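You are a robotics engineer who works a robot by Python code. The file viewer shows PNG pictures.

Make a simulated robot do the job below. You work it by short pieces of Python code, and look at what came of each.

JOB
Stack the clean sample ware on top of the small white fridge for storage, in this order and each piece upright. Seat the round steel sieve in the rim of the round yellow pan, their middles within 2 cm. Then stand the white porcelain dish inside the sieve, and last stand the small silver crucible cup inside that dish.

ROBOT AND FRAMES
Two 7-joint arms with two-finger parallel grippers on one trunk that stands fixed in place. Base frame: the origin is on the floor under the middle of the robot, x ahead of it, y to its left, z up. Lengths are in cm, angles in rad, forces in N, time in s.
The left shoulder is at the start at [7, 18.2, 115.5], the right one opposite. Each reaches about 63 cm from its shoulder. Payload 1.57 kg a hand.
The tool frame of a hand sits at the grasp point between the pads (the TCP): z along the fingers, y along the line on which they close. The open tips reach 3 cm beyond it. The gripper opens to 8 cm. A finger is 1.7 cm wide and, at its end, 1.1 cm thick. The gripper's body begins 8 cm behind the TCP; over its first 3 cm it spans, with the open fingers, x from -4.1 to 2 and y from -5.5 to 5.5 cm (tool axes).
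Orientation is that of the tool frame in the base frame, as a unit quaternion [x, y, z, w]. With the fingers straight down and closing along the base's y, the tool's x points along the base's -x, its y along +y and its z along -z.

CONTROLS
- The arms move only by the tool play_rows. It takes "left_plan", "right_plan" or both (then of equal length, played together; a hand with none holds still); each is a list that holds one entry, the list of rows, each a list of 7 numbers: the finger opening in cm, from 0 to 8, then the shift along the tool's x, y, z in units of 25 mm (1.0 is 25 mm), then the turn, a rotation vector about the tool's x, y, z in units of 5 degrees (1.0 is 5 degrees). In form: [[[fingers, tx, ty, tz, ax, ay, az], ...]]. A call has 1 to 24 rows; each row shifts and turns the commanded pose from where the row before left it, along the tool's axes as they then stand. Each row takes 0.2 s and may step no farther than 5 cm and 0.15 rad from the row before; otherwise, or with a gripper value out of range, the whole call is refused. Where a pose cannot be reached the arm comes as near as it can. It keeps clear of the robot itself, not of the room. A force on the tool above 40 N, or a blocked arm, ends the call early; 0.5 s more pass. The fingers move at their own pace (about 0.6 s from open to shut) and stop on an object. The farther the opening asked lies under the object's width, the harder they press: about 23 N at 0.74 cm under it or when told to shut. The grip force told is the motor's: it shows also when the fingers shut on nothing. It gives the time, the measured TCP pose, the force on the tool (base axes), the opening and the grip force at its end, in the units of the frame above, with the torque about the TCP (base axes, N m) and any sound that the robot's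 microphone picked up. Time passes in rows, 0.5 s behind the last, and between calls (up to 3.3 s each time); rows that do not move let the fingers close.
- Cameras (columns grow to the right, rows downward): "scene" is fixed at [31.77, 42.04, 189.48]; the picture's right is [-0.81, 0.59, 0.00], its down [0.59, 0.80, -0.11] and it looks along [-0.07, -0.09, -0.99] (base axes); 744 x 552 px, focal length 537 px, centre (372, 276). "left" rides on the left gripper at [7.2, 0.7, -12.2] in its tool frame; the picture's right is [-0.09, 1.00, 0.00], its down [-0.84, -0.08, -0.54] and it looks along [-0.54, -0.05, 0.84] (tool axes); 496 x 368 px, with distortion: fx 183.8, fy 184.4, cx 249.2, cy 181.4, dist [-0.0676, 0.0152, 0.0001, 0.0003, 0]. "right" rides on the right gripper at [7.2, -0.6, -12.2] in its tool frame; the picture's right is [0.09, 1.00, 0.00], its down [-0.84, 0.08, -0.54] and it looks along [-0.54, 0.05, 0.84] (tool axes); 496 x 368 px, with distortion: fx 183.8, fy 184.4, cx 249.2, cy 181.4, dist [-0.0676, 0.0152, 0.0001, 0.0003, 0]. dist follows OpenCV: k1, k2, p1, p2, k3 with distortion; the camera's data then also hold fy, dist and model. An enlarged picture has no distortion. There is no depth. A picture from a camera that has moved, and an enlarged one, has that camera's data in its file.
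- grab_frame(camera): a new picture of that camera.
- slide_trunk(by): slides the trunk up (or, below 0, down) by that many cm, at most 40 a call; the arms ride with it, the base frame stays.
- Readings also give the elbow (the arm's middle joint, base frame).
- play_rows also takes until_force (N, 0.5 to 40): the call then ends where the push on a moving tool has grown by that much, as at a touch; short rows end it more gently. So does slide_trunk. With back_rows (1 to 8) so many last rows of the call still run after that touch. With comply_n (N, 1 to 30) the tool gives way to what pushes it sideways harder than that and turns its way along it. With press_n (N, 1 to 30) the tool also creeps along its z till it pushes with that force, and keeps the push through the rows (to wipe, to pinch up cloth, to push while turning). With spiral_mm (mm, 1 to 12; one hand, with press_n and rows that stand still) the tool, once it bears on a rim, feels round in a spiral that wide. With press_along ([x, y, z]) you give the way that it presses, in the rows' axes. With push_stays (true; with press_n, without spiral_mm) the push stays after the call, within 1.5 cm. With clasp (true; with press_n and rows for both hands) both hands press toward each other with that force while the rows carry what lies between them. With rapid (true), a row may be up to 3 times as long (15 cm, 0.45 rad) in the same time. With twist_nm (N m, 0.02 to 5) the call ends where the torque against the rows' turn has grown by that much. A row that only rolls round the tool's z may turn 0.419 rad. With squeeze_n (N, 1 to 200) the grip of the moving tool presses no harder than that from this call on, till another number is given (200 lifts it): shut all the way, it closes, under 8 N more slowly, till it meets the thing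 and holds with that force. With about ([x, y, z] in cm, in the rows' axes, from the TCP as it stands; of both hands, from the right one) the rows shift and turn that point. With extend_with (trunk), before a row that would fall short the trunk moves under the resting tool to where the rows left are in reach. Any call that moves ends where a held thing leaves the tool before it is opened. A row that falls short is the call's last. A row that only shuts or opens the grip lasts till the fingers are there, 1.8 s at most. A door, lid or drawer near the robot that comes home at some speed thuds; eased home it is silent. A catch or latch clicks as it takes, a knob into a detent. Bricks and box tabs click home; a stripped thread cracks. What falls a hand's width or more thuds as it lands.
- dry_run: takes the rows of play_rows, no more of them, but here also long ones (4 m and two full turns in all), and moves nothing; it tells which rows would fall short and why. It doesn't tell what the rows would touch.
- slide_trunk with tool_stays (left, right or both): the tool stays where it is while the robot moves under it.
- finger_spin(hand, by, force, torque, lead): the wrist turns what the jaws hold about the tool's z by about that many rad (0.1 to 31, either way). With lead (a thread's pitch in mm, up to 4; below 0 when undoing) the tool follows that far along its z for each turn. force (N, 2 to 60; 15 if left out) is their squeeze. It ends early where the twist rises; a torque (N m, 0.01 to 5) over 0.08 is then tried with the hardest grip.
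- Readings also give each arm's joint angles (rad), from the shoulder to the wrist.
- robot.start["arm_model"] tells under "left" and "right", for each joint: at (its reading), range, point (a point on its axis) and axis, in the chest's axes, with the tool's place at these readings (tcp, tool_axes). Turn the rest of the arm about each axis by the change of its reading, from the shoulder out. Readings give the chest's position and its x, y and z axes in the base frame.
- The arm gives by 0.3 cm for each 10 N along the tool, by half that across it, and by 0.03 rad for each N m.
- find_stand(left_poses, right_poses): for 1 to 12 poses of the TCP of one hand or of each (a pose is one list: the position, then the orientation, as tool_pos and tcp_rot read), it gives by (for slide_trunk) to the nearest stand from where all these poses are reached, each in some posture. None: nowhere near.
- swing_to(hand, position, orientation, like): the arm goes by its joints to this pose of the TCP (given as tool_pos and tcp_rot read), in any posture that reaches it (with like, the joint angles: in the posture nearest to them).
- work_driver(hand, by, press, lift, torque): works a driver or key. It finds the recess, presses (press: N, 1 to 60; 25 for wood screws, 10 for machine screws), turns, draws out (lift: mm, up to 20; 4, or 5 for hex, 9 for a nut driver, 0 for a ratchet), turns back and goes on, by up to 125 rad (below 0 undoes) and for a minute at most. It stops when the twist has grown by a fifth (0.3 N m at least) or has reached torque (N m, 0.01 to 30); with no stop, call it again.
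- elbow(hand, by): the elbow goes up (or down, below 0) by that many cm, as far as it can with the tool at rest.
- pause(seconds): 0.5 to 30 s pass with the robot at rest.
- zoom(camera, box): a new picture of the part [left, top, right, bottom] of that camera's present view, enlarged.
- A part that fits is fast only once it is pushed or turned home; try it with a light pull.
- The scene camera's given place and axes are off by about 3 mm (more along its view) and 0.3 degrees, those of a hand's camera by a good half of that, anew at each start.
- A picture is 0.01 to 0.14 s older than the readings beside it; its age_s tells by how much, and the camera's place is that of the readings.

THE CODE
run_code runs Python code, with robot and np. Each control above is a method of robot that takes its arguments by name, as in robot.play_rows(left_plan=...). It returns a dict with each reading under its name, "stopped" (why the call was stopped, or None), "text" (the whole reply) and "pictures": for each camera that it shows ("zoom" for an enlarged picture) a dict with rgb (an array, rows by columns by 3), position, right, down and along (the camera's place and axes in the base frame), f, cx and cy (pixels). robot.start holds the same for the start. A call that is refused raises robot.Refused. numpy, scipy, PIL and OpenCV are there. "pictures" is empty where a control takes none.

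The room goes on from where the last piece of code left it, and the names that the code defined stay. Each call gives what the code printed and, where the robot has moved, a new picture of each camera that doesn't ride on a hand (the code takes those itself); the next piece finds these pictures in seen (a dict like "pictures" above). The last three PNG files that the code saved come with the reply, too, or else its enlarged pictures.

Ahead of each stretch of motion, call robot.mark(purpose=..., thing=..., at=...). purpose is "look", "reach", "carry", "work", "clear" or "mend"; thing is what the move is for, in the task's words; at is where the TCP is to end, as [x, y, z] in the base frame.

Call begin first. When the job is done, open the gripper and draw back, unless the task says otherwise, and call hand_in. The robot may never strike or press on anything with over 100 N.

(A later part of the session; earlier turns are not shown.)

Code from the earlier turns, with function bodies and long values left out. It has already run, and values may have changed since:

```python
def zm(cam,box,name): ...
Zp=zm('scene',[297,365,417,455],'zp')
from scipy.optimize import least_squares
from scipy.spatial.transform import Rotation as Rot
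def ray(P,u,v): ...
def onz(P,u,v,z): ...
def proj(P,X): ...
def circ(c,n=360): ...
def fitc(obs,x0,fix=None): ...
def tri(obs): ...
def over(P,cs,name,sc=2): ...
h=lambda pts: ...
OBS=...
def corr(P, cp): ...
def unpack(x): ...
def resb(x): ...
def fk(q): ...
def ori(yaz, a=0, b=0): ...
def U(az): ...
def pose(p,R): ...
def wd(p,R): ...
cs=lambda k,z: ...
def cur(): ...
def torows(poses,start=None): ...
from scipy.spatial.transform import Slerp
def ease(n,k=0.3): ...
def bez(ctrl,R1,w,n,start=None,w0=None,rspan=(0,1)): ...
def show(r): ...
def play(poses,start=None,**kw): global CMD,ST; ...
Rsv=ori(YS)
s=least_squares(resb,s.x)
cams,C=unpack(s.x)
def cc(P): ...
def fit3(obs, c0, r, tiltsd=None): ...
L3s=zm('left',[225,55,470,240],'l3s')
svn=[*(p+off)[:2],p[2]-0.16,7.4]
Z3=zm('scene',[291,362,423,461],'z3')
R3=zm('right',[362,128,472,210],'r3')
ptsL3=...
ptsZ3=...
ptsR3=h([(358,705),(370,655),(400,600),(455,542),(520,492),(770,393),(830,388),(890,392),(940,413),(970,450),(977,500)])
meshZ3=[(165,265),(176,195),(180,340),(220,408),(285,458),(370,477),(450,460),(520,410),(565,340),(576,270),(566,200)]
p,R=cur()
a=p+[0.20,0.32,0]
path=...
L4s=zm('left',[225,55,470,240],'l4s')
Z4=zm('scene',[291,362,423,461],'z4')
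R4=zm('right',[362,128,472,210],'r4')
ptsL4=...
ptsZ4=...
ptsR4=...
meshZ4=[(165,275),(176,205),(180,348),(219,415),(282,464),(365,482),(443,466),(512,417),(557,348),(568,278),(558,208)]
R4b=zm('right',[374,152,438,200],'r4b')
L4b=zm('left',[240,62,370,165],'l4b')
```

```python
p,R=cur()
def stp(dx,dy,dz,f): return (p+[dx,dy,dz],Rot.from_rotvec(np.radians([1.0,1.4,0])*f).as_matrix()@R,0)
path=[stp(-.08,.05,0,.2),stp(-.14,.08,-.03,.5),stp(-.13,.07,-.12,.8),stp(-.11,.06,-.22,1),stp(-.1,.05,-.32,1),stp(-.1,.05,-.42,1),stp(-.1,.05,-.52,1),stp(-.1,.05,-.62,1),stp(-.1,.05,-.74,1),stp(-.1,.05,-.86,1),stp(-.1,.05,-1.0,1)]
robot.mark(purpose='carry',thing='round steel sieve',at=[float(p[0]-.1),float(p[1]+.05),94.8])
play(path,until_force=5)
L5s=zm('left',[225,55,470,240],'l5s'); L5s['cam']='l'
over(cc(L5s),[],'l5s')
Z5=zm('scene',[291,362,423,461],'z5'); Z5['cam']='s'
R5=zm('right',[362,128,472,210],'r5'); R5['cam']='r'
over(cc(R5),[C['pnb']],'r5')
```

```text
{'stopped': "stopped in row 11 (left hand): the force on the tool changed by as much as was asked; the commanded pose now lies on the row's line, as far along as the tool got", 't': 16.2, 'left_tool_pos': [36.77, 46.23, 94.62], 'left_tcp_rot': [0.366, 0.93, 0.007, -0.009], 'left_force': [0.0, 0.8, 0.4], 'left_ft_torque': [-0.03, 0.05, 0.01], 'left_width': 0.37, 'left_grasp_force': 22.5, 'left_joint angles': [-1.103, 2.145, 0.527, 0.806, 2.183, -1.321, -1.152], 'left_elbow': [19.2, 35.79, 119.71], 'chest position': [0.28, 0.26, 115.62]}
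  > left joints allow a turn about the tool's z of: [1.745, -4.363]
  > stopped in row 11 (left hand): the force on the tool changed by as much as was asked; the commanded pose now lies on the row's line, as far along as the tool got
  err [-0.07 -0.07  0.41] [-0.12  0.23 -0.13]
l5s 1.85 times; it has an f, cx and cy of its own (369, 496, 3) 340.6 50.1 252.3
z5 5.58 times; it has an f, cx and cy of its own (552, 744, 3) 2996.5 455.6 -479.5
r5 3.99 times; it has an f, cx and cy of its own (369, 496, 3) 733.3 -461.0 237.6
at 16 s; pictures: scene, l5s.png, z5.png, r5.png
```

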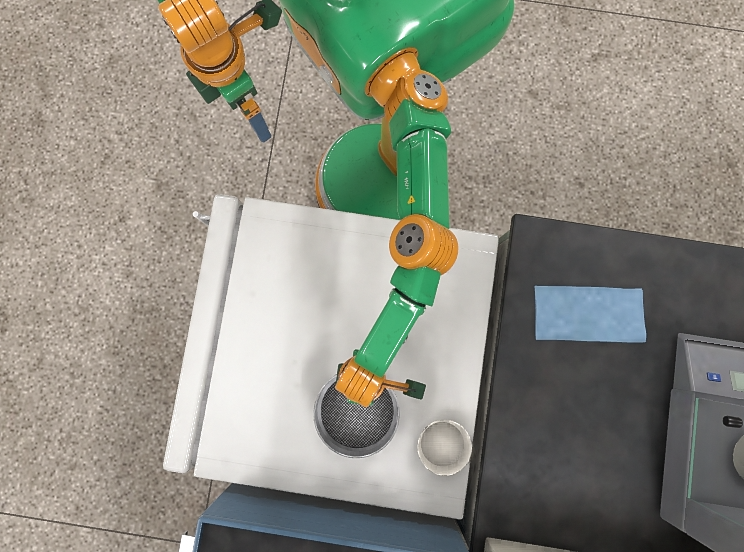

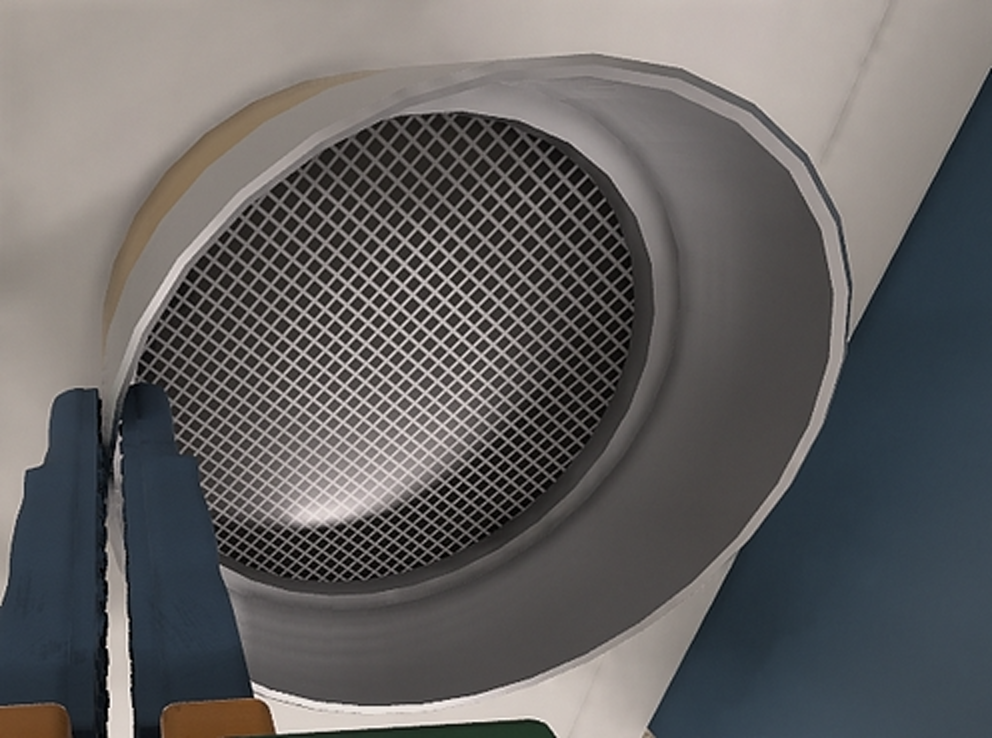

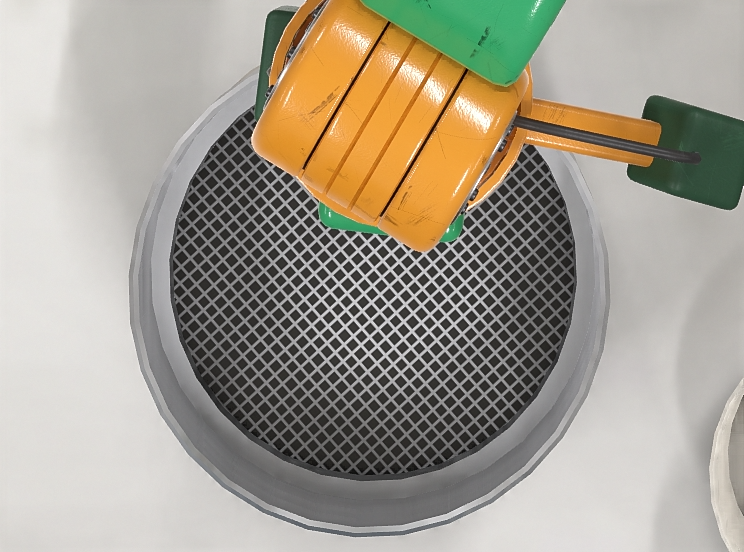

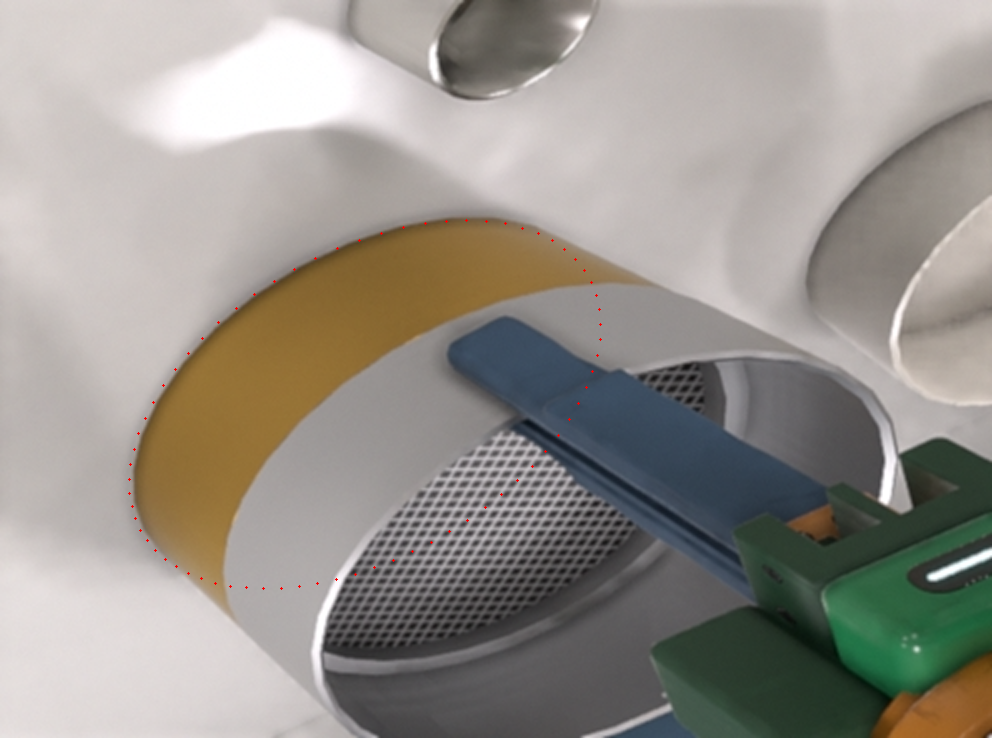

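```python
ptsL5=h([(135,335),(182,260),(252,182),(335,123),(425,84),(505,61),(595,54),(683,67),(752,99),(808,154),(842,217),(852,288),(843,362),(817,432),(780,497),(726,561),(665,611),(598,655),(520,689),(450,706),(380,713),(315,708),(265,694)])
ptsZ5=[(129,282),(136,223),(162,163),(204,109),(252,70),(133,342),(156,404),(192,458),(241,503),(301,530),(368,538),(432,530),(492,503),(545,457),(584,398),(605,336),(609,272),(600,211),(574,157)]
ptsR5=h([(312,650),(321,608),(353,554),(407,497),(472,447),(705,357),(760,351),(815,358),(862,380),(892,420),(897,465),(318,695)])
for obs in ([(cc(L5s),ptsL5)],[(cc(R5),ptsR5),(cc(Z5),ptsZ5)]):
    c,t,e=fit3(obs,svn[:3],C['sv'][3]); print(c,t,round(e,3))
def handpts(p,R,w):
    P=[]
    for sg in (-1,1):
        for z in np.arange(-8,3.01,.5):
            th=1.1 if z>0.5 else 1.65+(0.5-z)*0.06
            for x in (-.85,0,.85):
                for y in (w/2,w/2+th): P.append([x,sg*y,z])
    for z in (-8,-11):
        for x in np.linspace(-4.1,2,7):
            for y in np.linspace(-5.5,5.5,12): P.append([x,y,z])
    for x in (5,9.5):
        for y in (-2,3.4):
            for z in (-10.5,-15): P.append([x,y,z])
    return p+np.array(P)@R.T
def clear(path,cyl):
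    out=[]
    for p,R,w in path:
        X=handpts(p,R,w); dr=np.hypot(X[:,0]-cyl[0],X[:,1]-cyl[1])-cyl[3]; dz=X[:,2]-cyl[2]
        out.append(np.min(np.where((dr>0)&(dz>0),np.hypot(dr,dz),np.maximum(dr,dz))))
    return np.round(out,1)
STK=[41.95,50.6,94.5,7.45]
def dgrip(c,az,b=30,a=13.5,dc=1.0):
    R=ori(az,a,b); pc=np.array([c[0],c[1],c[2]-dc])-(c[3]-0.1-dc*0.24)*U(az)
    return pc-(3-dc/abs(R[2,2]))*R[:,2],R
dsC=np.array([33.15,65.4,89.0,4.9])
for az in (100,105,110,115): print(az,dgrip(dsC,az)[0],wd(*dgrip(dsC,az)))
gd,Rd=dgrip(dsC,110); pre=gd-4.5*Rd[:,2]+[0,0,.5]
p,R=cur()
path=[(p,R,2.4)]*2+bez([p+[0,0,9],pre+[-1,-2,8],pre],Rd,3.0,17,w0=2.4,rspan=(.2,.95))
print(np.array([q[0] for q in path])); print(clear(path,STK)); print(clear([(gd,Rd,3)],STK),clear(path,dsC)); print([wd(q[0],q[1])[0].item() for q in path])
print(robot.dry_run(left_plan=[torows(path+[(gd,Rd,3)])])['text'])
```

```text
[42.1  50.94 94.32] [0.1  0.19] 0.021
[41.84 50.47 94.9 ] [-0.26 -0.24] 0.049
100 [33.11 60.39 89.53] (np.float64(40.62), array([ 23.5,  54.4, 107.2]))
105 [33.55 60.41 89.53] (np.float64(40.33), array([ 24.5,  53.6, 107.2]))
110 [33.98 60.46 89.53] (np.float64(40.19), array([ 25.6,  52.9, 107.2]))
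115 [34.41 60.55 89.53] (np.float64(40.2), array([ 26.7,  52.3, 107.2]))
[[ 36.77  46.23  94.62]
 [ 36.77  46.23  94.62]
 [ 36.77  46.23  94.79]
 [ 36.76  46.25  95.3 ]
 [ 36.71  46.34  96.14]
 [ 36.57  46.61  97.28]
 [ 36.24  47.25  98.62]
 [ 35.69  48.38  99.8 ]
 [ 35.    49.81 100.46]
 [ 34.28  51.37 100.63]
 [ 33.61  52.93 100.36]
 [ 33.02  54.43  99.73]
 [ 32.55  55.79  98.78]
 [ 32.22  56.98  97.57]
 [ 32.08  57.84  96.32]
 [ 32.07  58.36  95.26]
 [ 32.11  58.65  94.46]
 [ 32.16  58.79  93.98]
 [ 32.18  58.84  93.82]]
[-2.9 -2.9 -2.7 -2.2 -1.4 -0.2  1.1  2.2  2.8  2.9  2.7  2.1  1.5  1.5  2.   2.1  2.2  2.2  2.2]
[1.6] [12.8 12.8 12.9 13.  13.1 13.2 13.2 12.8 12.  11.   9.9  8.7  7.5  6.1  4.7  3.7  2.9  2.4  2.2]
[40.76, 40.76, 40.77, 40.78, 40.83, 40.97, 41.21, 40.58, 40.05, 39.58, 39.12, 38.67, 38.2, 37.73, 37.32, 37.0, 37.01, 37.21, 37.27]
every row is in reach
at 16 s; pictures: scene
```

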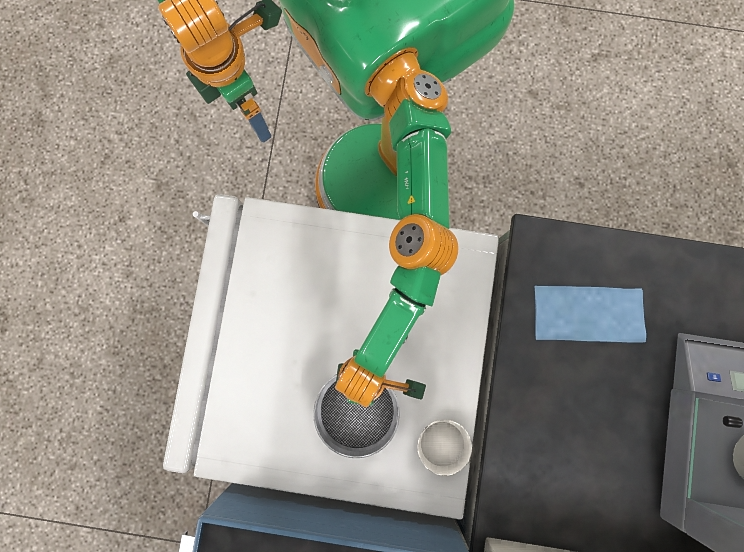

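```python
AZ=104
gd,Rd=dgrip(dsC,AZ); pre=gd-4.5*Rd[:,2]+[0,0,.5]
p,R=cur()
up=p+[-.2,.3,4.4]
path1=[(p,R,2.4)]*2+bez([p+[0,0,3],up],R,2.4,5)
robot.mark(purpose='clear',thing='round steel sieve',at=list(map(float,up)))
play(path1)
p,R=cur()
path=bez([p+[-1,2,2.5],pre+[-1.3,-2,6.5],pre],Rd,3.0,13,w0=2.4,rspan=(0,.95))
print(clear(path,STK))
robot.mark(purpose='reach',thing='white porcelain dish',at=list(map(float,gd)))
play(path)
L6=robot.grab_frame(camera='left')['pictures']['left']; L6['cam']='l'
over(cc(L6),[dsC,[*dsC[:2],85.9,4.01],STK],'l6')
uv=proj(cc(L6),circ(dsC)); print(uv.min(0),uv.max(0))
c_=(uv.min(0)+uv.max(0))/2
L6d=zm('left',[int(c_[0]-110),int(c_[1]-75),int(c_[0]+90),int(c_[1]+75)],'l6d'); L6d['cam']='l'
over(cc(L6d),[dsC,[*dsC[:2],85.9,4.01],[*dsC[:2],85.45,4.04]],'l6d')
```

```text
{'stopped': None, 't': 18.2, 'left_tool_pos': [36.64, 46.6, 99.01], 'left_tcp_rot': [0.368, 0.93, 0.006, -0.011], 'left_force': [1.4, -0.2, 0.1], 'left_ft_torque': [0.01, 0.02, -0.02], 'left_width': 2.36, 'left_grasp_force': 0.0, 'left_joint angles': [-1.004, 2.173, 0.531, 0.724, 2.168, -1.466, -1.194], 'left_elbow': [19.46, 35.58, 120.71], 'chest position': [0.27, 0.24, 115.63]}
  > left joints allow a turn about the tool's z of: [1.745, -4.363]
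  err [ 0.07  0.07 -0.01] [-0.02  0.26 -0.21]
[1.7 2.  2.4 2.6 2.5 2.2 1.8 1.8 2.2 2.7 2.9 3.  3. ]
{'stopped': None, 't': 21.3, 'left_tool_pos': [31.44, 58.77, 93.95], 'left_tcp_rot': [-0.086, 0.956, 0.145, 0.239], 'left_force': [0.1, -0.5, 0.1], 'left_ft_torque': [0.04, -0.03, 0.05], 'left_width': 2.96, 'left_grasp_force': 0.0, 'left_joint angles': [-0.143, 1.122, 0.7, 1.213, 0.946, -1.292, -0.468], 'left_elbow': [7.8, 38.52, 106.97], 'chest position': [0.2, 0.31, 115.52]}
  > left joints allow a turn about the tool's z of: [2.618, -4.712]
  err [-0.06 -0.2   0.13] [ 0.1   0.28 -0.01]
[251.68  95.65] [339.03 163.86]
l6d 2.33 times; it has an f, cx and cy of its own (369, 496, 3) 429.0 157.8 314.3
at 21 s; pictures: scene, l6.png, l6d.png
```

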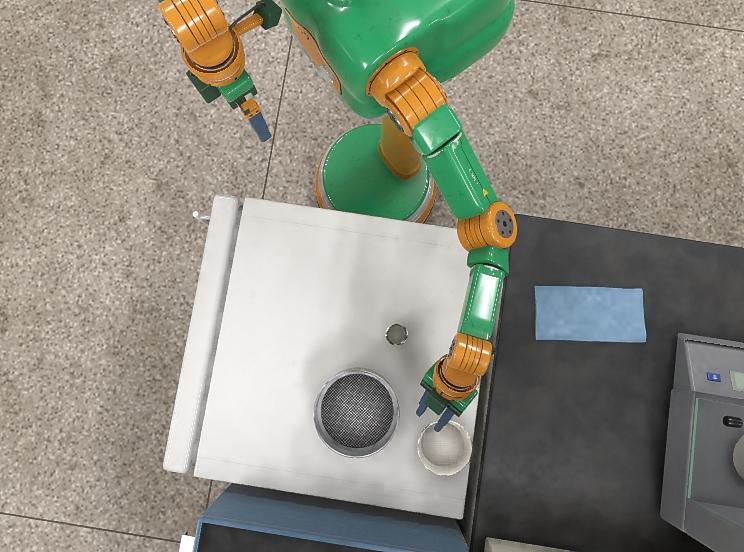

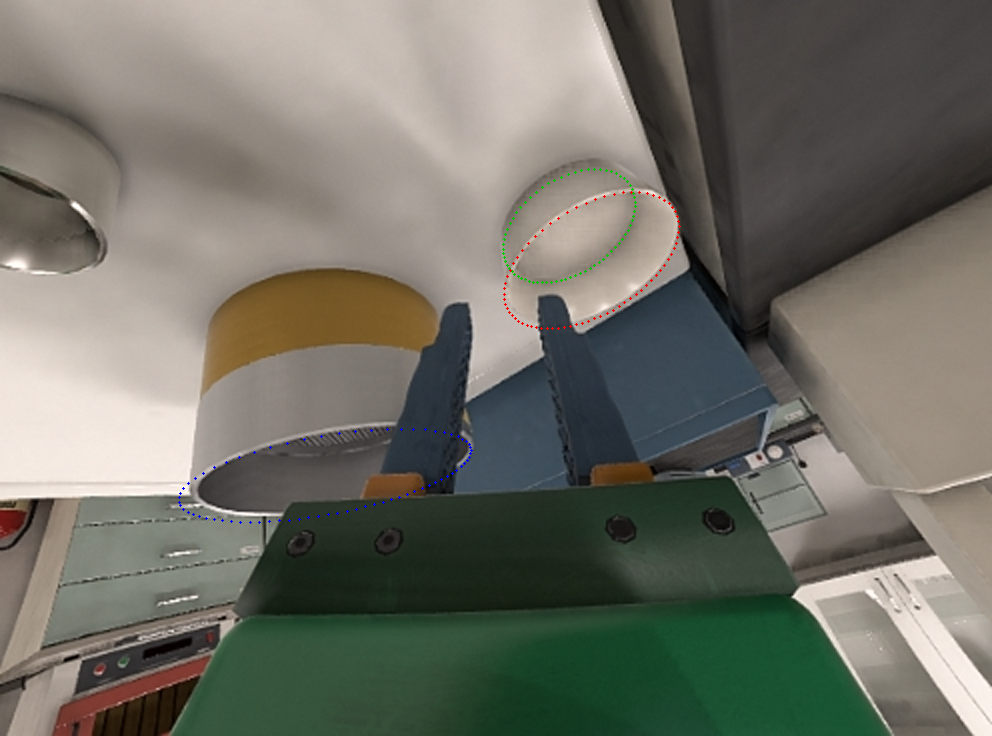

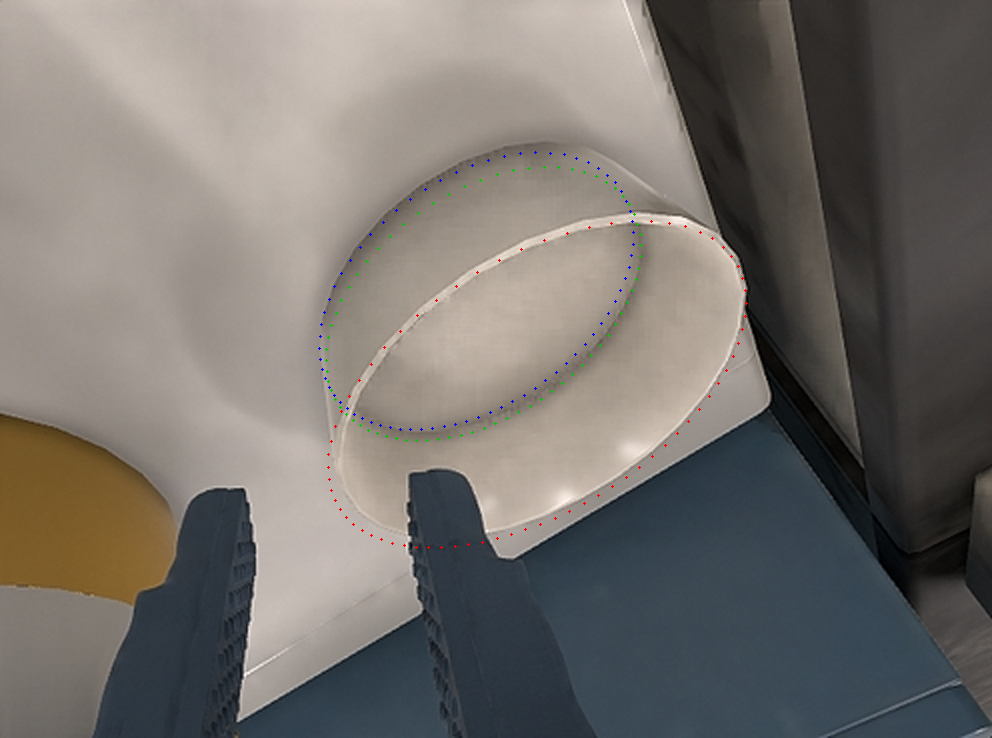

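```python
ptsL6=h([(334,460),(342,410),(375,355),(430,301),(500,253),(570,224),(635,211),(690,218),(730,247),(747,290),(738,345),(705,397),(650,455),(590,495),(535,521),(385,531),(350,505)])
ptsL6b=h([(322,335),(335,280),(375,228),(430,181),(490,151),(540,141),(580,145)])
print(fitc([(cc(L6d),ptsL6)],dsC,fix={3:4.9})[0])
print(fit3([(cc(L6d),ptsL6)],dsC[:3],4.9))
OBS['ds'].append((L6d,ptsL6)); OBS['dsb'].append((L6d,ptsL6b))
OBS['dsf'].append((L6d,h([(370,428),(420,434),(480,424),(550,391),(605,340),(635,285),(642,245)])))
cams0=cams
s=least_squares(resb,s.x); cams,C=unpack(s.x)
sd=np.sqrt(np.diag(np.linalg.inv(s.jac.T@s.jac)))
print(cams)
for k in C: print(k,np.array(C[k]))
print(sd[18:]); print(np.std(s.fun))
print(fitc([(cc(L6d),ptsL6)],dsC,fix={3:C['ds'][3]})[0])
over(cc(L6d),[C['ds'],C['dsf'],C['dsb']],'l6d')
Z6=zm('scene',[291,362,423,461],'z6'); Z6['cam']='s'
```

```text
[33.11 65.57 88.82  4.9 ]
(array([33.19, 65.64, 88.74]), array([-0.37, -0.37]), np.float64(0.0228913020614017))
{'s': array([-0.27, -0.15,  0.01, -0.06, -0.12, -0.19]), 'l': array([-0.38, -0.09, -0.1 , -0.1 ,  0.14,  0.06]), 'r': array([ 0.38,  0.25, -0.05, -0.14,  0.11, -0.13])}
sv [30.57 22.8  90.26  7.44]
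pn [42.03 50.82 90.3   7.4 ]
ds [33.1  65.58 88.84  4.93]
cr [28.05 44.03 88.85  2.08]
crb [28.05 44.03 85.35  1.8 ]
pnb [42.03 50.82 85.35  7.41]
dsb [33.1  65.58 85.35  4.15]
dsf [33.1  65.58 85.75  4.04]
mesh [30.57 22.8  85.42  6.62]
pnf [42.03 50.82 85.71  7.12]
[0.06 0.07 0.13 0.02 0.09 0.09 0.12 0.02 0.09 0.09 0.11 0.02 0.06 0.08 0.13 0.01 0.14 0.05 0.07 0.07 0.11 0.02 0.14 0.03 0.6  0.08]
0.6725905634841399
[33.15 65.64 88.78  4.93]
z6 5.58 times; it has an f, cx and cy of its own (552, 744, 3) 2996.5 455.6 -479.5
at 21 s; pictures: l6d.png, z6.png
```

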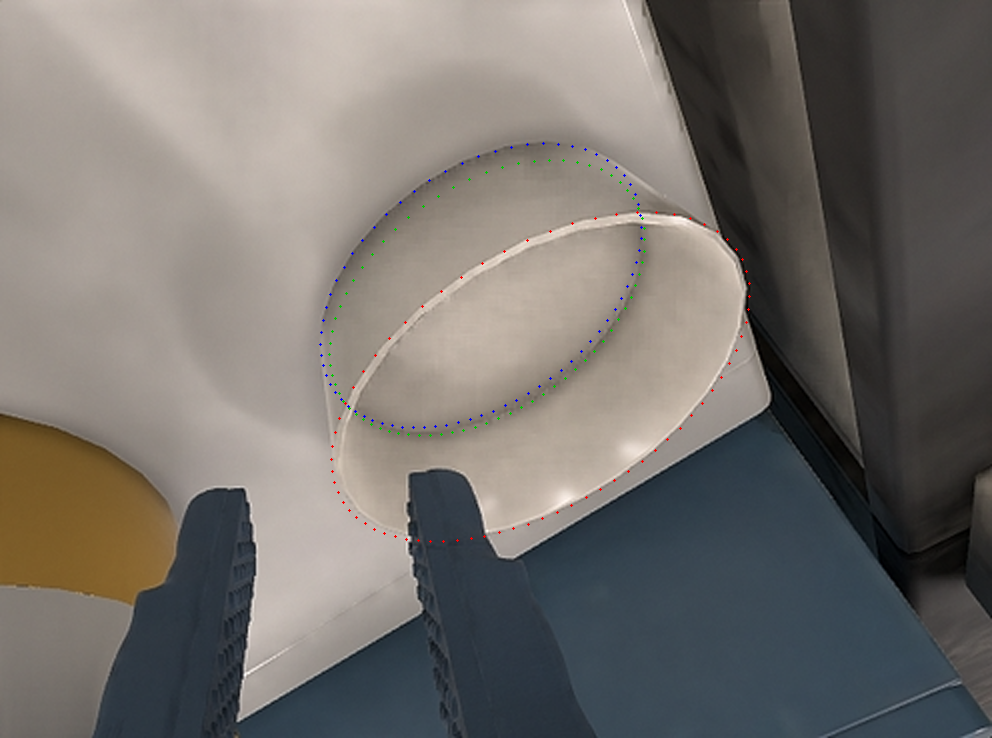

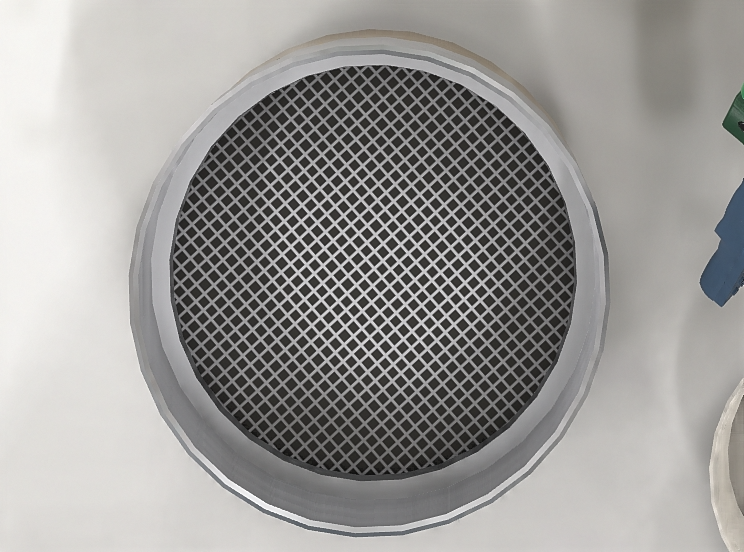

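```python
dsC=np.array([33.13,65.6,88.8,4.92])
gd,Rd=dgrip(dsC,AZ,a=13,dc=1.02); print(gd,wd(gd,Rd),handpts(gd,Rd,2.0)[:,2].min(),clear([(gd,Rd,2)],STK))
robot.mark(purpose='reach',thing='white porcelain dish',at=list(map(float,gd)))
path=bez([gd],Rd,2.0,6,w0=3.0)+[(gd,Rd,0)]*3
play(path)
L7=zm('left',[210,75,410,225],'l7'); L7['cam']='l'
over(cc(L7),[dsC,C['dsb']],'l7')
G7=cur()
```

```text
[33.45 60.61 89.29] (np.float64(40.71), array([ 24.3,  54.1, 107. ])) 85.87349550834416 [2.1]
{'stopped': None, 't': 23.7, 'left_tool_pos': [33.28, 60.7, 89.25], 'left_tcp_rot': [-0.088, 0.956, 0.138, 0.245], 'left_force': [-0.2, 0.7, 0.6], 'left_ft_torque': [-0.01, 0.0, 0.0], 'left_width': 0.22, 'left_grasp_force': 23.0, 'left_joint angles': [0.244, 1.117, 0.316, 0.796, 0.984, -1.072, -0.661], 'left_elbow': [11.14, 37.97, 107.24], 'chest position': [0.22, 0.32, 115.52]}
  > left joints allow a turn about the tool's z of: [2.443, -4.363]
  err [-0.17  0.09 -0.04] [-0.17 -0.36 -0.09]
l7 2.33 times; it has an f, cx and cy of its own (369, 496, 3) 427.9 95.7 262.5
at 24 s; pictures: scene, l7.png
```

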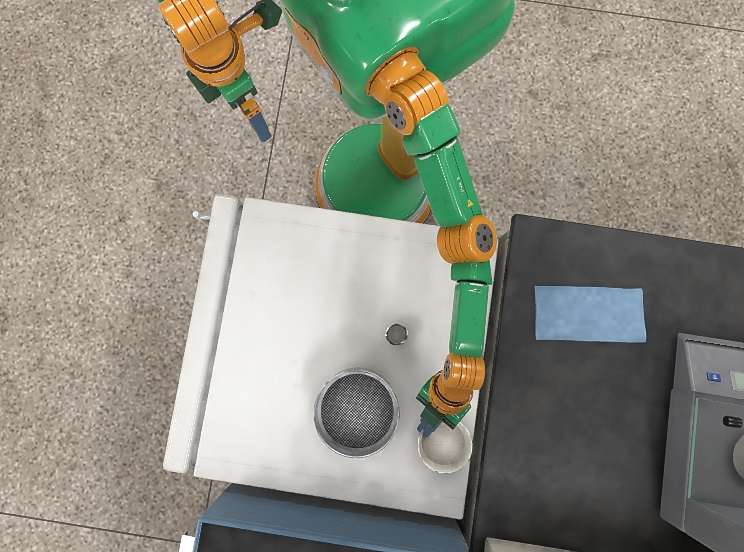

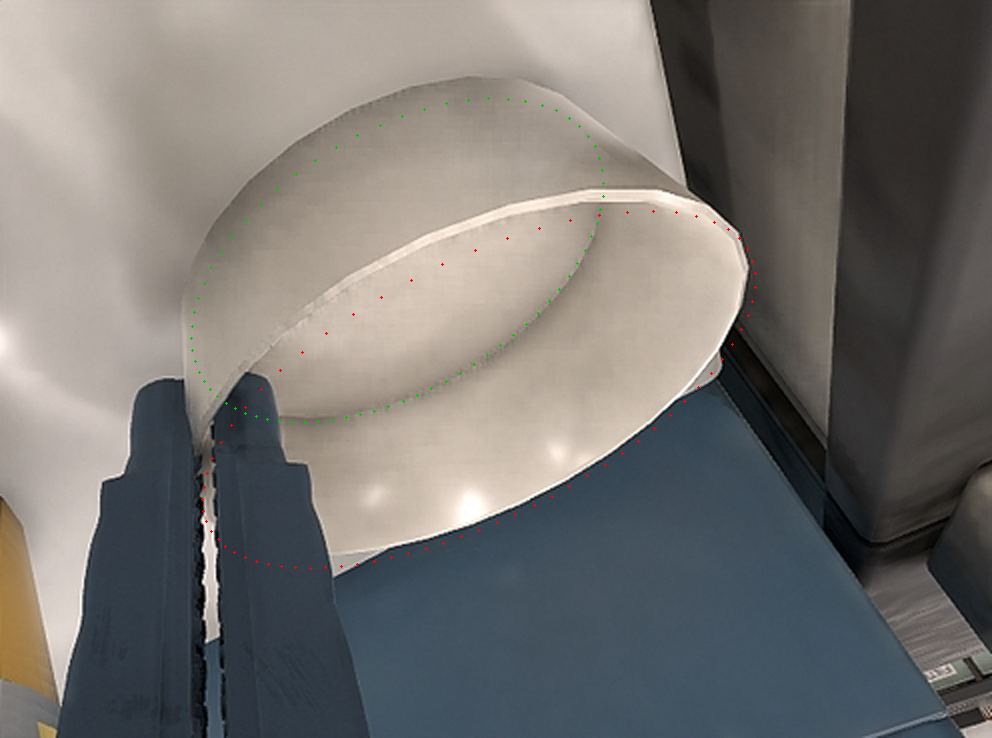

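```python
ptsL7=h([(235,372),(285,322),(350,274),(425,234),(505,205),(590,189),(660,190),(708,205),(740,233),(749,270),(738,315),(714,357),(675,402),(625,443),(565,480),(500,514),(440,536),(380,550),(340,555)])
c7,t7,e=fit3([(cc(L7),ptsL7)],dsC[:3],4.92); print(c7,t7,e)
p,R=cur(); n7=np.array([*np.radians(t7),1]); n7/=np.linalg.norm(n7)
dish_t=R.T@(c7-p); dish_n=R.T@n7; print(dish_t,dish_n)
print(fitc([(cc(Z6),ptsZ5)],STK,fix={2:94.45})[0])
SC=np.array([42.0,50.8])
def inner_clear(p,R,w):
    X=handpts(p,R,w); r=np.hypot(X[:,0]-SC[0],X[:,1]-SC[1]); dz=np.maximum(X[:,2]-94.45,0)
    return np.min(np.hypot(np.maximum(np.abs(r-7.3)-.17,0),dz)).round(2)
for o in (0,.6,.9,1.2):
    ct=np.array([*SC,89.85+3.45])+o*U(90); pt=ct-R@dish_t
    print(o,pt,[inner_clear(pt,R,w).item() for w in (.2,1.2,1.5)],[inner_clear(pt+[0,0,z],R,.2).item() for z in (1,2,3)],wd(pt,R))
```

```text
[32.98 65.45 88.55] [-0.76 -2.14] 0.021575170015535647
[0.12 4.41 1.91] [-0.48  0.19 -0.86]
[41.96 50.73 94.45  7.51]
0 [42.3  46.05 94.  ] [0.04, 0.0, 0.0] [0.45, 0.85, 1.54] (np.float64(33.85), array([ 33. ,  39.6, 111.7]))
0.6 [42.3  46.65 94.  ] [0.58, 0.17, 0.03] [1.01, 1.42, 1.92] (np.float64(34.24), array([ 33. ,  40.2, 111.7]))
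0.9 [42.3  46.95 94.  ] [0.83, 0.39, 0.28] [1.27, 1.68, 2.15] (np.float64(34.43), array([ 33. ,  40.5, 111.7]))
1.2 [42.3  47.25 94.  ] [1.1, 0.64, 0.5] [1.54, 1.96, 2.39] (np.float64(34.63), array([ 33. ,  40.8, 111.7]))
at 24 s; pictures: none, as the robot has not moved
```

```python
p,R=cur()
def level(R,n_tool,f=1.0):
    n=R@n_tool; ax=np.cross(n,[0,0,1]); return Rot.from_rotvec(ax*f).as_matrix()@R
Rpl=level(R,dish_n,0.7)
ct=np.array([*SC,93.3])+1.05*U(92); pt=ct-Rpl@dish_t; hov=pt+[0,0,5.6]
path=bez([p+[0,-.5,15],hov+[-2,3,4.5],hov],Rpl,0,17,rspan=(.2,.9))
def dishclear(path):
    out=[]
    for q,Rq,_ in path:
        c=q+Rq@dish_t; X=np.r_[circ([*c,4.92],36),circ([c[0],c[1],c[2]-3.5,4.15],36)]
        dr=np.hypot(X[:,0]-SC[0],X[:,1]-SC[1])-7.5; dz=X[:,2]-94.5
        out.append(np.min(np.where((dr>0)&(dz>0),np.hypot(dr,dz),np.maximum(dr,dz))))
    return np.round(out,1)
print(pt,dishclear(path),clear(path,STK),[wd(q[0],q[1])[0].item() for q in path])
assert dishclear(path).min()>0.8
robot.mark(purpose='carry',thing='white porcelain dish',at=list(map(float,pt)))
play(path)
p,R=cur(); dn=[*(p+R@dish_t),4.92]
L8=zm('left',[210,75,410,225],'l8'); L8['cam']='l'
over(cc(L8),[dn,[*SC,94.45,7.45],[*SC,89.8,6.62]],'l8')
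Z8=zm('scene',[291,362,423,461],'z8'); Z8['cam']='s'
R8=zm('right',[376,140,486,222],'r8'); R8['cam']='r'
over(cc(R8),[dn,[*SC,94.45,7.45]],'r8')
```

```text
[42.27 47.12 94.12] [4.8 4.7 4.7 4.5 4.  3.5 3.  2.  2.4 3.2 3.6 3.4 2.8 2.2 1.5 1.1 0.9] [2.4 2.9 3.7 3.7 3.3 3.  2.4 2.6 3.5 4.3 4.7 4.5 4.  3.3 2.6 2.2 2. ] [40.7, 40.55, 40.31, 39.97, 39.54, 39.09, 38.62, 38.09, 37.52, 36.93, 36.34, 35.81, 35.4, 35.11, 34.93, 34.83, 34.8]
{'stopped': None, 't': 27.6, 'left_tool_pos': [42.41, 47.02, 99.62], 'left_tcp_rot': [-0.09, 0.959, 0.128, 0.237], 'left_force': [0.4, 0.2, -0.4], 'left_ft_torque': [-0.07, 0.01, 0.03], 'left_width': 0.22, 'left_grasp_force': 22.9, 'left_joint angles': [0.674, 1.108, -0.138, 1.443, 0.817, -1.578, 0.061], 'left_elbow': [15.04, 37.55, 109.17], 'chest position': [0.32, 0.35, 115.66]}
  > left joints allow a turn about the tool's z of: [3.142, -4.363]
  err [ 0.14 -0.1  -0.1 ] [0.22 0.3  0.03]
l8 2.33 times; it has an f, cx and cy of its own (369, 496, 3) 427.9 95.7 262.5
z8 5.58 times; it has an f, cx and cy of its own (552, 744, 3) 2996.5 455.6 -479.5
r8 3.98 times; it has an f, cx and cy of its own (369, 496, 3) 730.8 -519.6 186.2
at 28 s; pictures: scene, l8.png, z8.png, r8.png
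```

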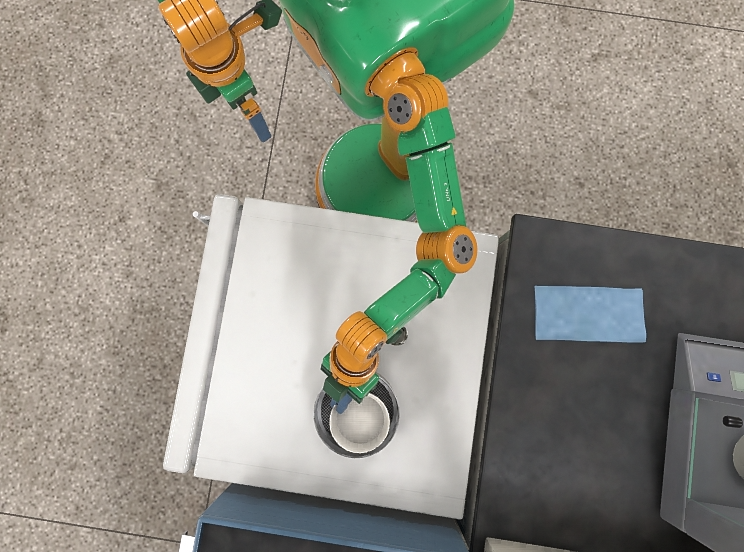

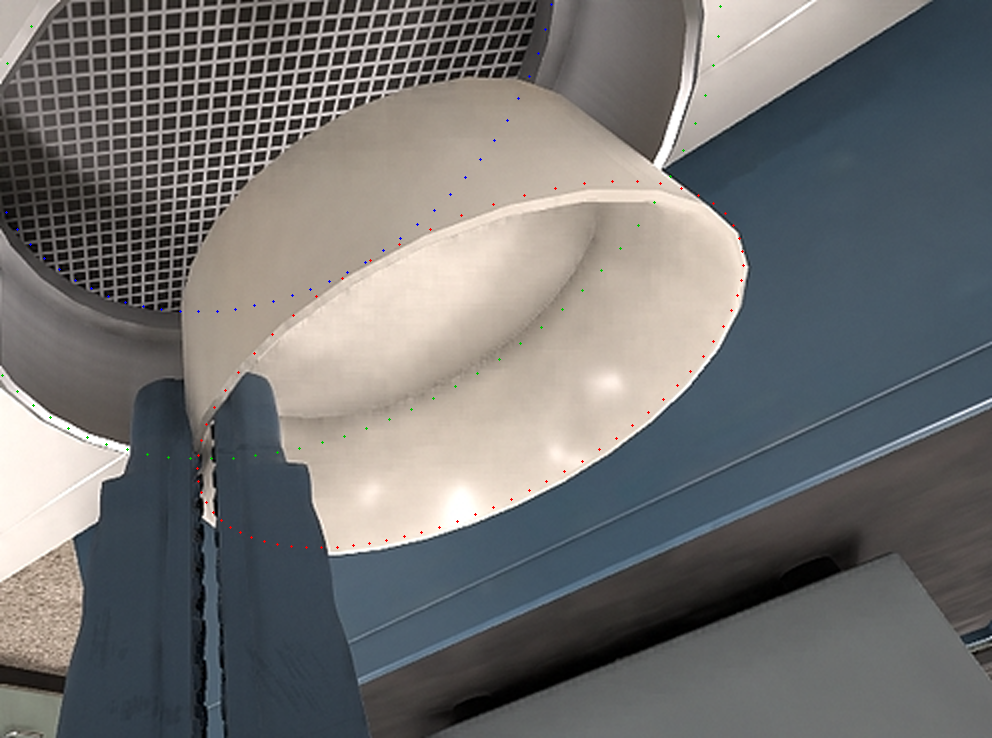

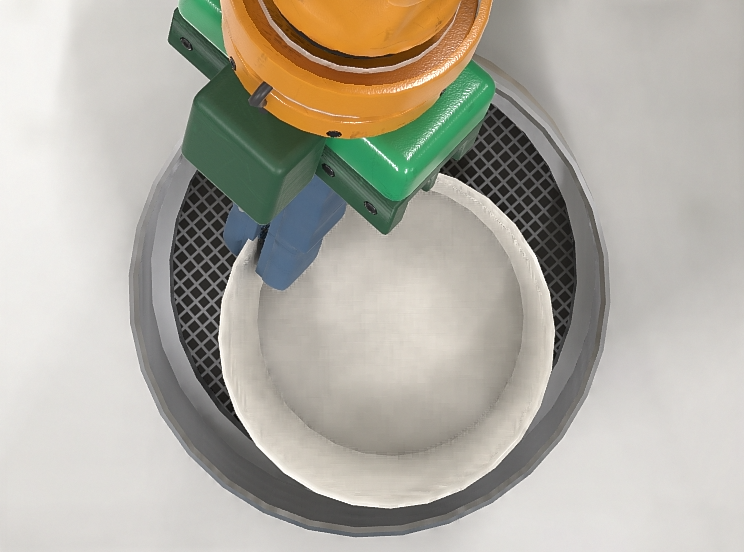

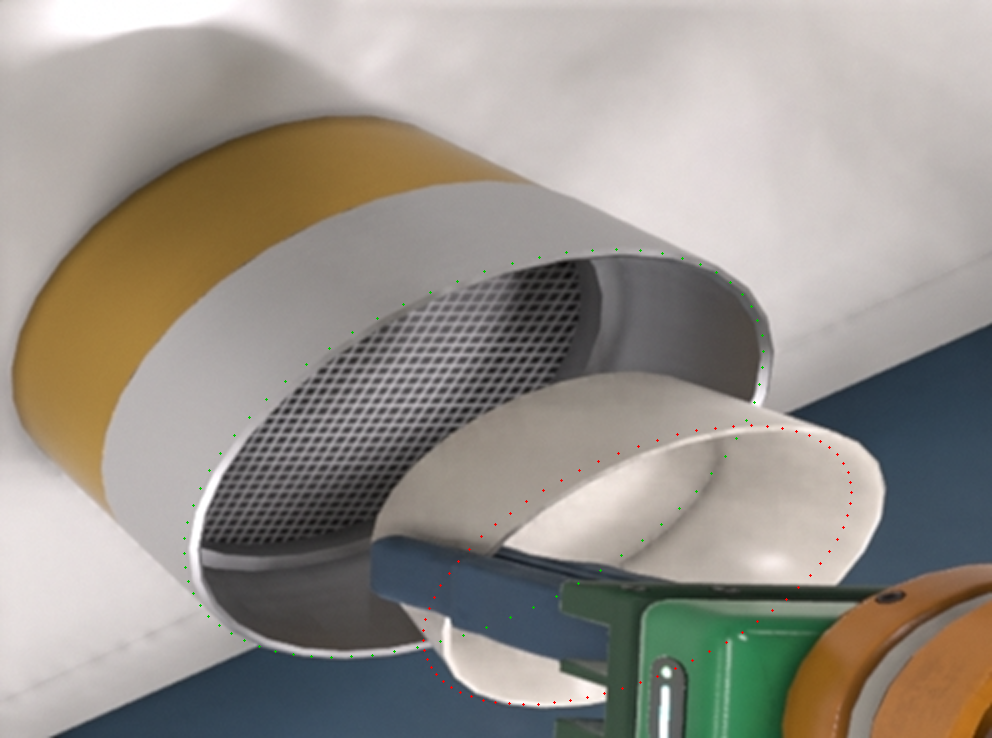

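```python
ptsZ8=[(219,325),(228,280),(222,375),(243,425),(282,472),(335,501),(385,508),(440,499),(492,468),(530,425),(551,372),(554,320),(540,270),(512,225),(475,192),(445,175)]
ptsR8=h([(500,548),(560,492),(630,452),(700,431),(765,424),(830,432),(872,455),(886,495),(875,535),(845,575),(441,645),(455,682),(495,703),(550,707),(600,698)])
print(dn)
print(fit3([(cc(Z8),ptsZ8),(cc(R8),ptsR8)],dn[:3],4.92))
print(fit3([(cc(L8),ptsL7)],dn[:3],4.92))
print(fit3([(cc(L8),ptsL7),(cc(Z8),ptsZ8)],dn[:3],4.92))
print('top by scene',fitc([(cc(Z8),ptsZ8)],dn,fix={2:98.9})[0])
print('floor by scene',fitc([(cc(Z8),[(259,320),(270,375),(300,420),(345,447),(390,455),(440,445),(485,415),(515,370),(523,320),(512,270),(485,228)])],dn,fix={2:95.85})[0])
print('sieve by left',fitc([(cc(L8),h([(703,20),(698,85),(682,135),(668,163),(5,392),(60,430),(120,452)]))],STK,fix={2:94.45,3:7.44}))
```

```text
[np.float64(42.100566937894506), np.float64(51.750052042605006), np.float64(98.82087384847587), 4.92]
(array([41.79, 51.72, 99.28]), array([ 0.21, -0.97]), np.float64(0.09524461635958639))
(array([41.97, 51.52, 99.1 ]), array([-0.03, -0.71]), np.float64(0.021575206408257372))
(array([41.93, 51.66, 99.07]), array([-0.5 , -0.29]), np.float64(0.06560875162836516))
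top by scene [41.9  51.74 98.9   4.95]
floor by scene [41.85 51.79 95.85  4.02]
sieve by left (array([42.09, 50.6 , 94.45,  7.44]), array([-0.06,  0.01,  0.03, -0.  ,  0.01, -0.02, -0.02, -0.  , -0.  ]))
at 28 s; pictures: none, as the robot has not moved
```

```python
p,R=cur()
zs_=[99.3,98.8,98.3,97.8,97.3,96.8,96.3,95.8,95.35,94.95,94.65,94.4,94.2,94.05,93.9,93.75,93.6,93.45,93.3,93.15]
path=[(np.array([p[0],p[1]+min(1,(i+1)/4)*0.05,z]),R,0) for i,z in enumerate(zs_)]
robot.mark(purpose='carry',thing='white porcelain dish',at=[float(p[0]),float(p[1]+.05),93.9])
play(path,until_force=3.5)
L9=zm('left',[180,60,420,240],'l9'); L9['cam']='l'; over(L9,[],'l9')
Z9=zm('scene',[291,362,423,461],'z9'); Z9['cam']='s'
R9=zm('right',[376,140,486,222],'r9'); R9['cam']='r'; over(R9,[],'r9')
```

```text
{'stopped': "stopped in row 19 (left hand): the force on the tool changed by as much as was asked; the commanded pose now lies on the row's line, as far along as the tool got", 't': 31.9, 'left_tool_pos': [42.52, 47.04, 93.79], 'left_tcp_rot': [-0.091, 0.959, 0.128, 0.238], 'left_force': [-0.3, -0.5, 0.6], 'left_ft_torque': [0.0, -0.03, 0.01], 'left_width': 0.22, 'left_grasp_force': 22.9, 'left_joint angles': [0.464, 1.072, -0.105, 1.426, 0.787, -1.386, 0.093], 'left_elbow': [13.83, 37.13, 107.01], 'chest position': [0.29, 0.32, 115.65]}
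  > left joints allow a turn about the tool's z of: [3.316, -4.363]
  > stopped in row 19 (left hand): the force on the tool changed by as much as was asked; the commanded pose now lies on the row's line, as far along as the tool got
  err [ 0.11 -0.03  0.64] [-0.02 -0.12  0.1 ]
l9 1.93 times; it has an f, cx and cy of its own (369, 496, 3) 354.3 140.9 249.7
z9 5.58 times; it has an f, cx and cy of its own (552, 744, 3) 2996.5 455.6 -479.5
r9 3.98 times; it has an f, cx and cy of its own (369, 496, 3) 730.8 -519.6 186.2
at 32 s; pictures: scene, l9.png, z9.png, r9.png
```

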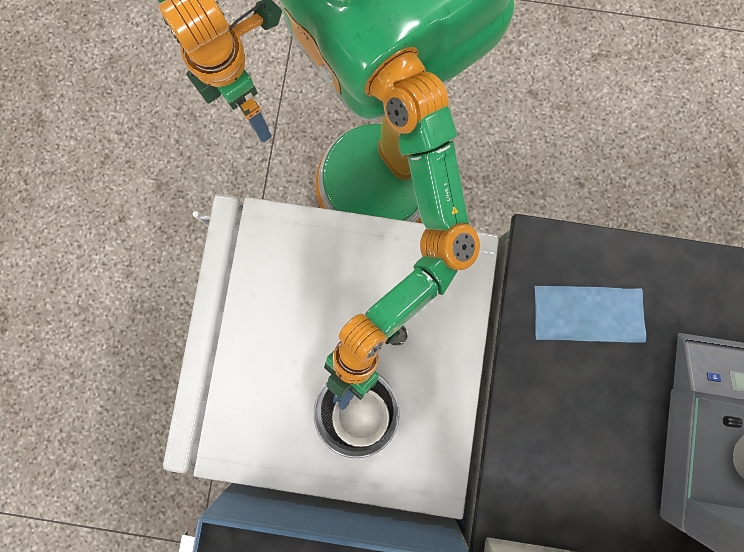

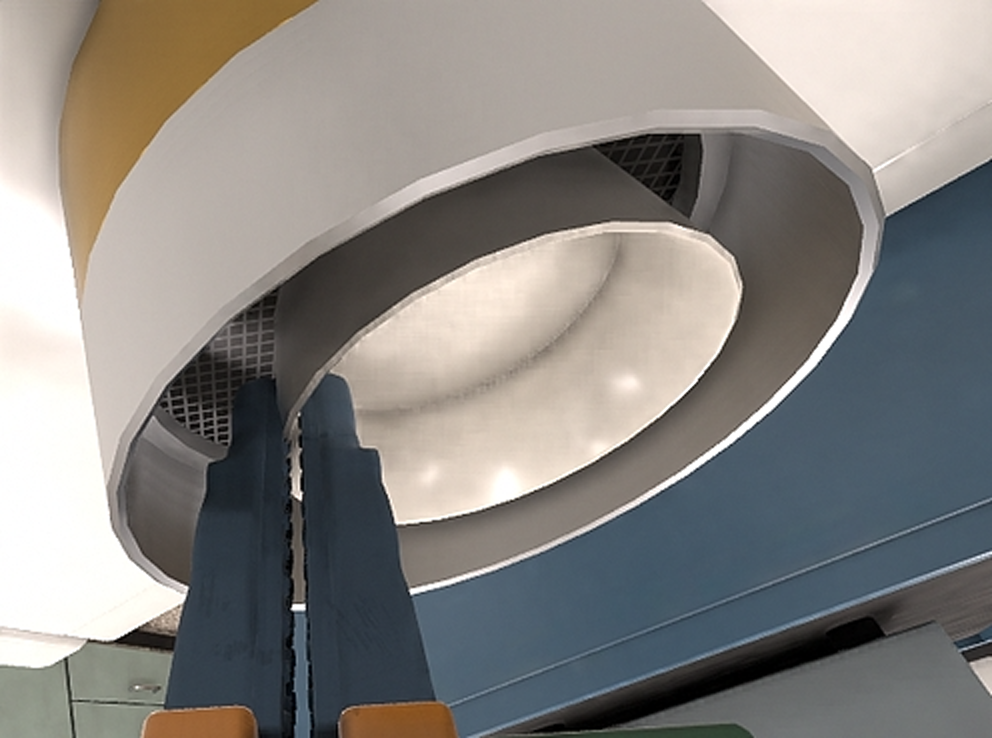

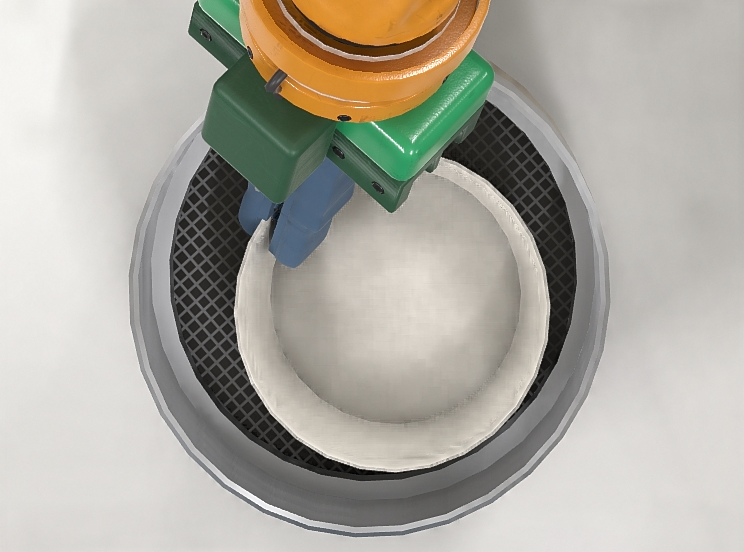

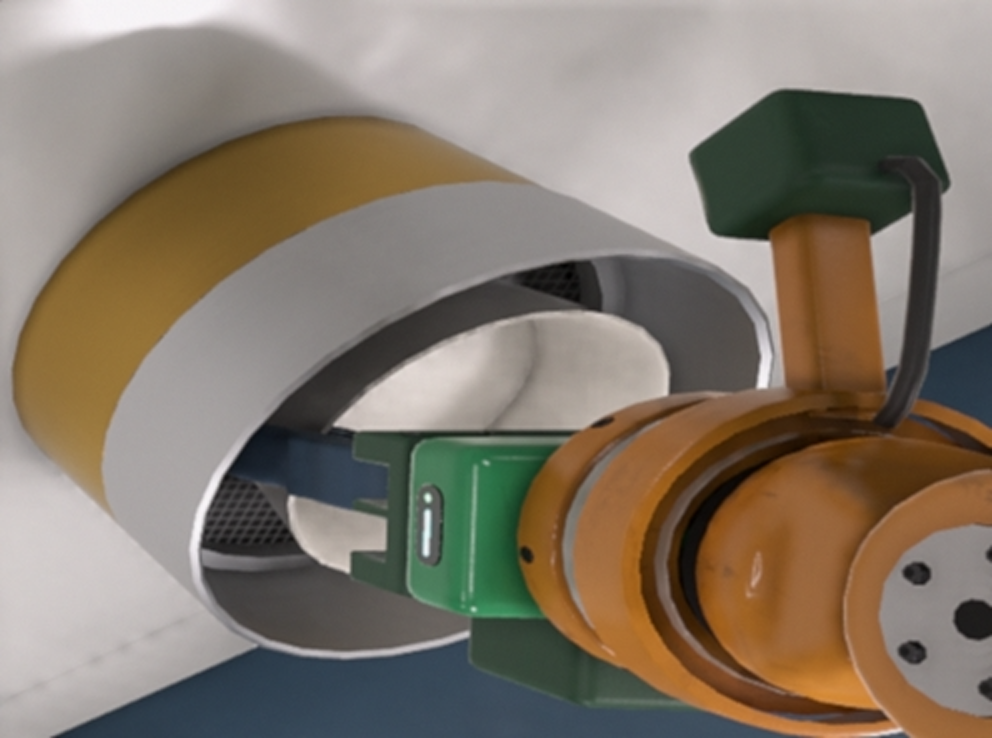

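```python
p,R=cur()
wall=np.array([0,0,1.])-0.22*U(AZ)
up=p+3*wall+[-.4,0,2.0]
path1=[(p,R,1.3)]*2+bez([p+3.2*wall,up],R,1.3,7)
print([inner_clear(*q).item() for q in path1])
YC=128
Rc_=ori(YC,0,25); gc=cs('cr',88.45)-1.35*Rc_[:,2]; pre=gc-4.2*Rc_[:,2]
path=bez([up+[-3,-.5,2.5],pre+[0,-1,7],pre],Rc_,6.5,13,start=(up,R),w0=1.3,rspan=(0.05,.9))
print(gc,clear(path,STK),clear([(gc,Rc_,6.5)],STK),clear(path,C['cr']))
assert min(inner_clear(*q) for q in path1)>0.25 and clear(path,STK).min()>1
robot.mark(purpose='clear',thing='white porcelain dish',at=list(map(float,up)))
play(path1)
p,R=cur()
path=bez([p+[-3,-.5,2.5],pre+[0,-1,7],pre],Rc_,6.5,13,w0=1.3,rspan=(0.05,.9))
robot.mark(purpose='reach',thing='small silver crucible cup',at=list(map(float,gc)))
play(path)
L10=zm('left',[160,75,340,210],'l10'); L10['cam']='l'; over(cc(L10),[C['cr'],C['crb']],'l10')
Z10=zm('scene',[291,362,423,461],'z10'); Z10['cam']='s'
```

```text
[0.38, 0.38, 0.48, 0.58, 0.81, 1.25, 1.55, 1.85, 1.97]
[27.6  43.68 89.67] [1.1 1.5 1.9 2.2 2.5 3.1 3.9 5.2 6.5 7.5 7.8 7.9 7.9] [6.1] [14.3 14.2 13.3 12.  10.5  9.1  7.8  6.8  5.6  4.1  3.1  2.5  2.3]
{'stopped': None, 't': 34.2, 'left_tool_pos': [42.21, 46.66, 98.77], 'left_tcp_rot': [-0.09, 0.959, 0.127, 0.238], 'left_force': [0.2, 0.6, 0.3], 'left_ft_torque': [0.0, 0.0, 0.01], 'left_width': 1.31, 'left_grasp_force': 0.1, 'left_joint angles': [0.607, 1.114, -0.115, 1.484, 0.824, -1.559, 0.093], 'left_elbow': [14.36, 37.7, 108.65], 'chest position': [0.29, 0.32, 115.66]}
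  > left joints allow a turn about the tool's z of: [3.142, -4.363]
  err [-0.07  0.26 -0.02] [-0.08  0.   -0.14]
{'stopped': None, 't': 38.0, 'left_tool_pos': [26.47, 42.41, 93.52], 'left_tcp_rot': [-0.317, 0.923, 0.07, 0.204], 'left_force': [0.0, 0.0, 0.8], 'left_ft_torque': [0.0, -0.01, -0.03], 'left_width': 6.38, 'left_grasp_force': 0.2, 'left_joint angles': [-0.588, 0.852, 0.918, 2.241, 0.899, -1.712, 0.635], 'left_elbow': [0.85, 36.11, 103.94], 'chest position': [0.15, 0.26, 115.5]}
  > left joints allow a turn about the tool's z of: [3.84, -2.618]
  err [ 0.26 -0.18  0.04] [-0.05  0.06 -0.09]
l10 2.65 times; it has an f, cx and cy of its own (369, 496, 3) 487.6 245.8 291.8
z10 5.58 times; it has an f, cx and cy of its own (552, 744, 3) 2996.5 455.6 -479.5
at 38 s; pictures: scene, l10.png, z10.png
```

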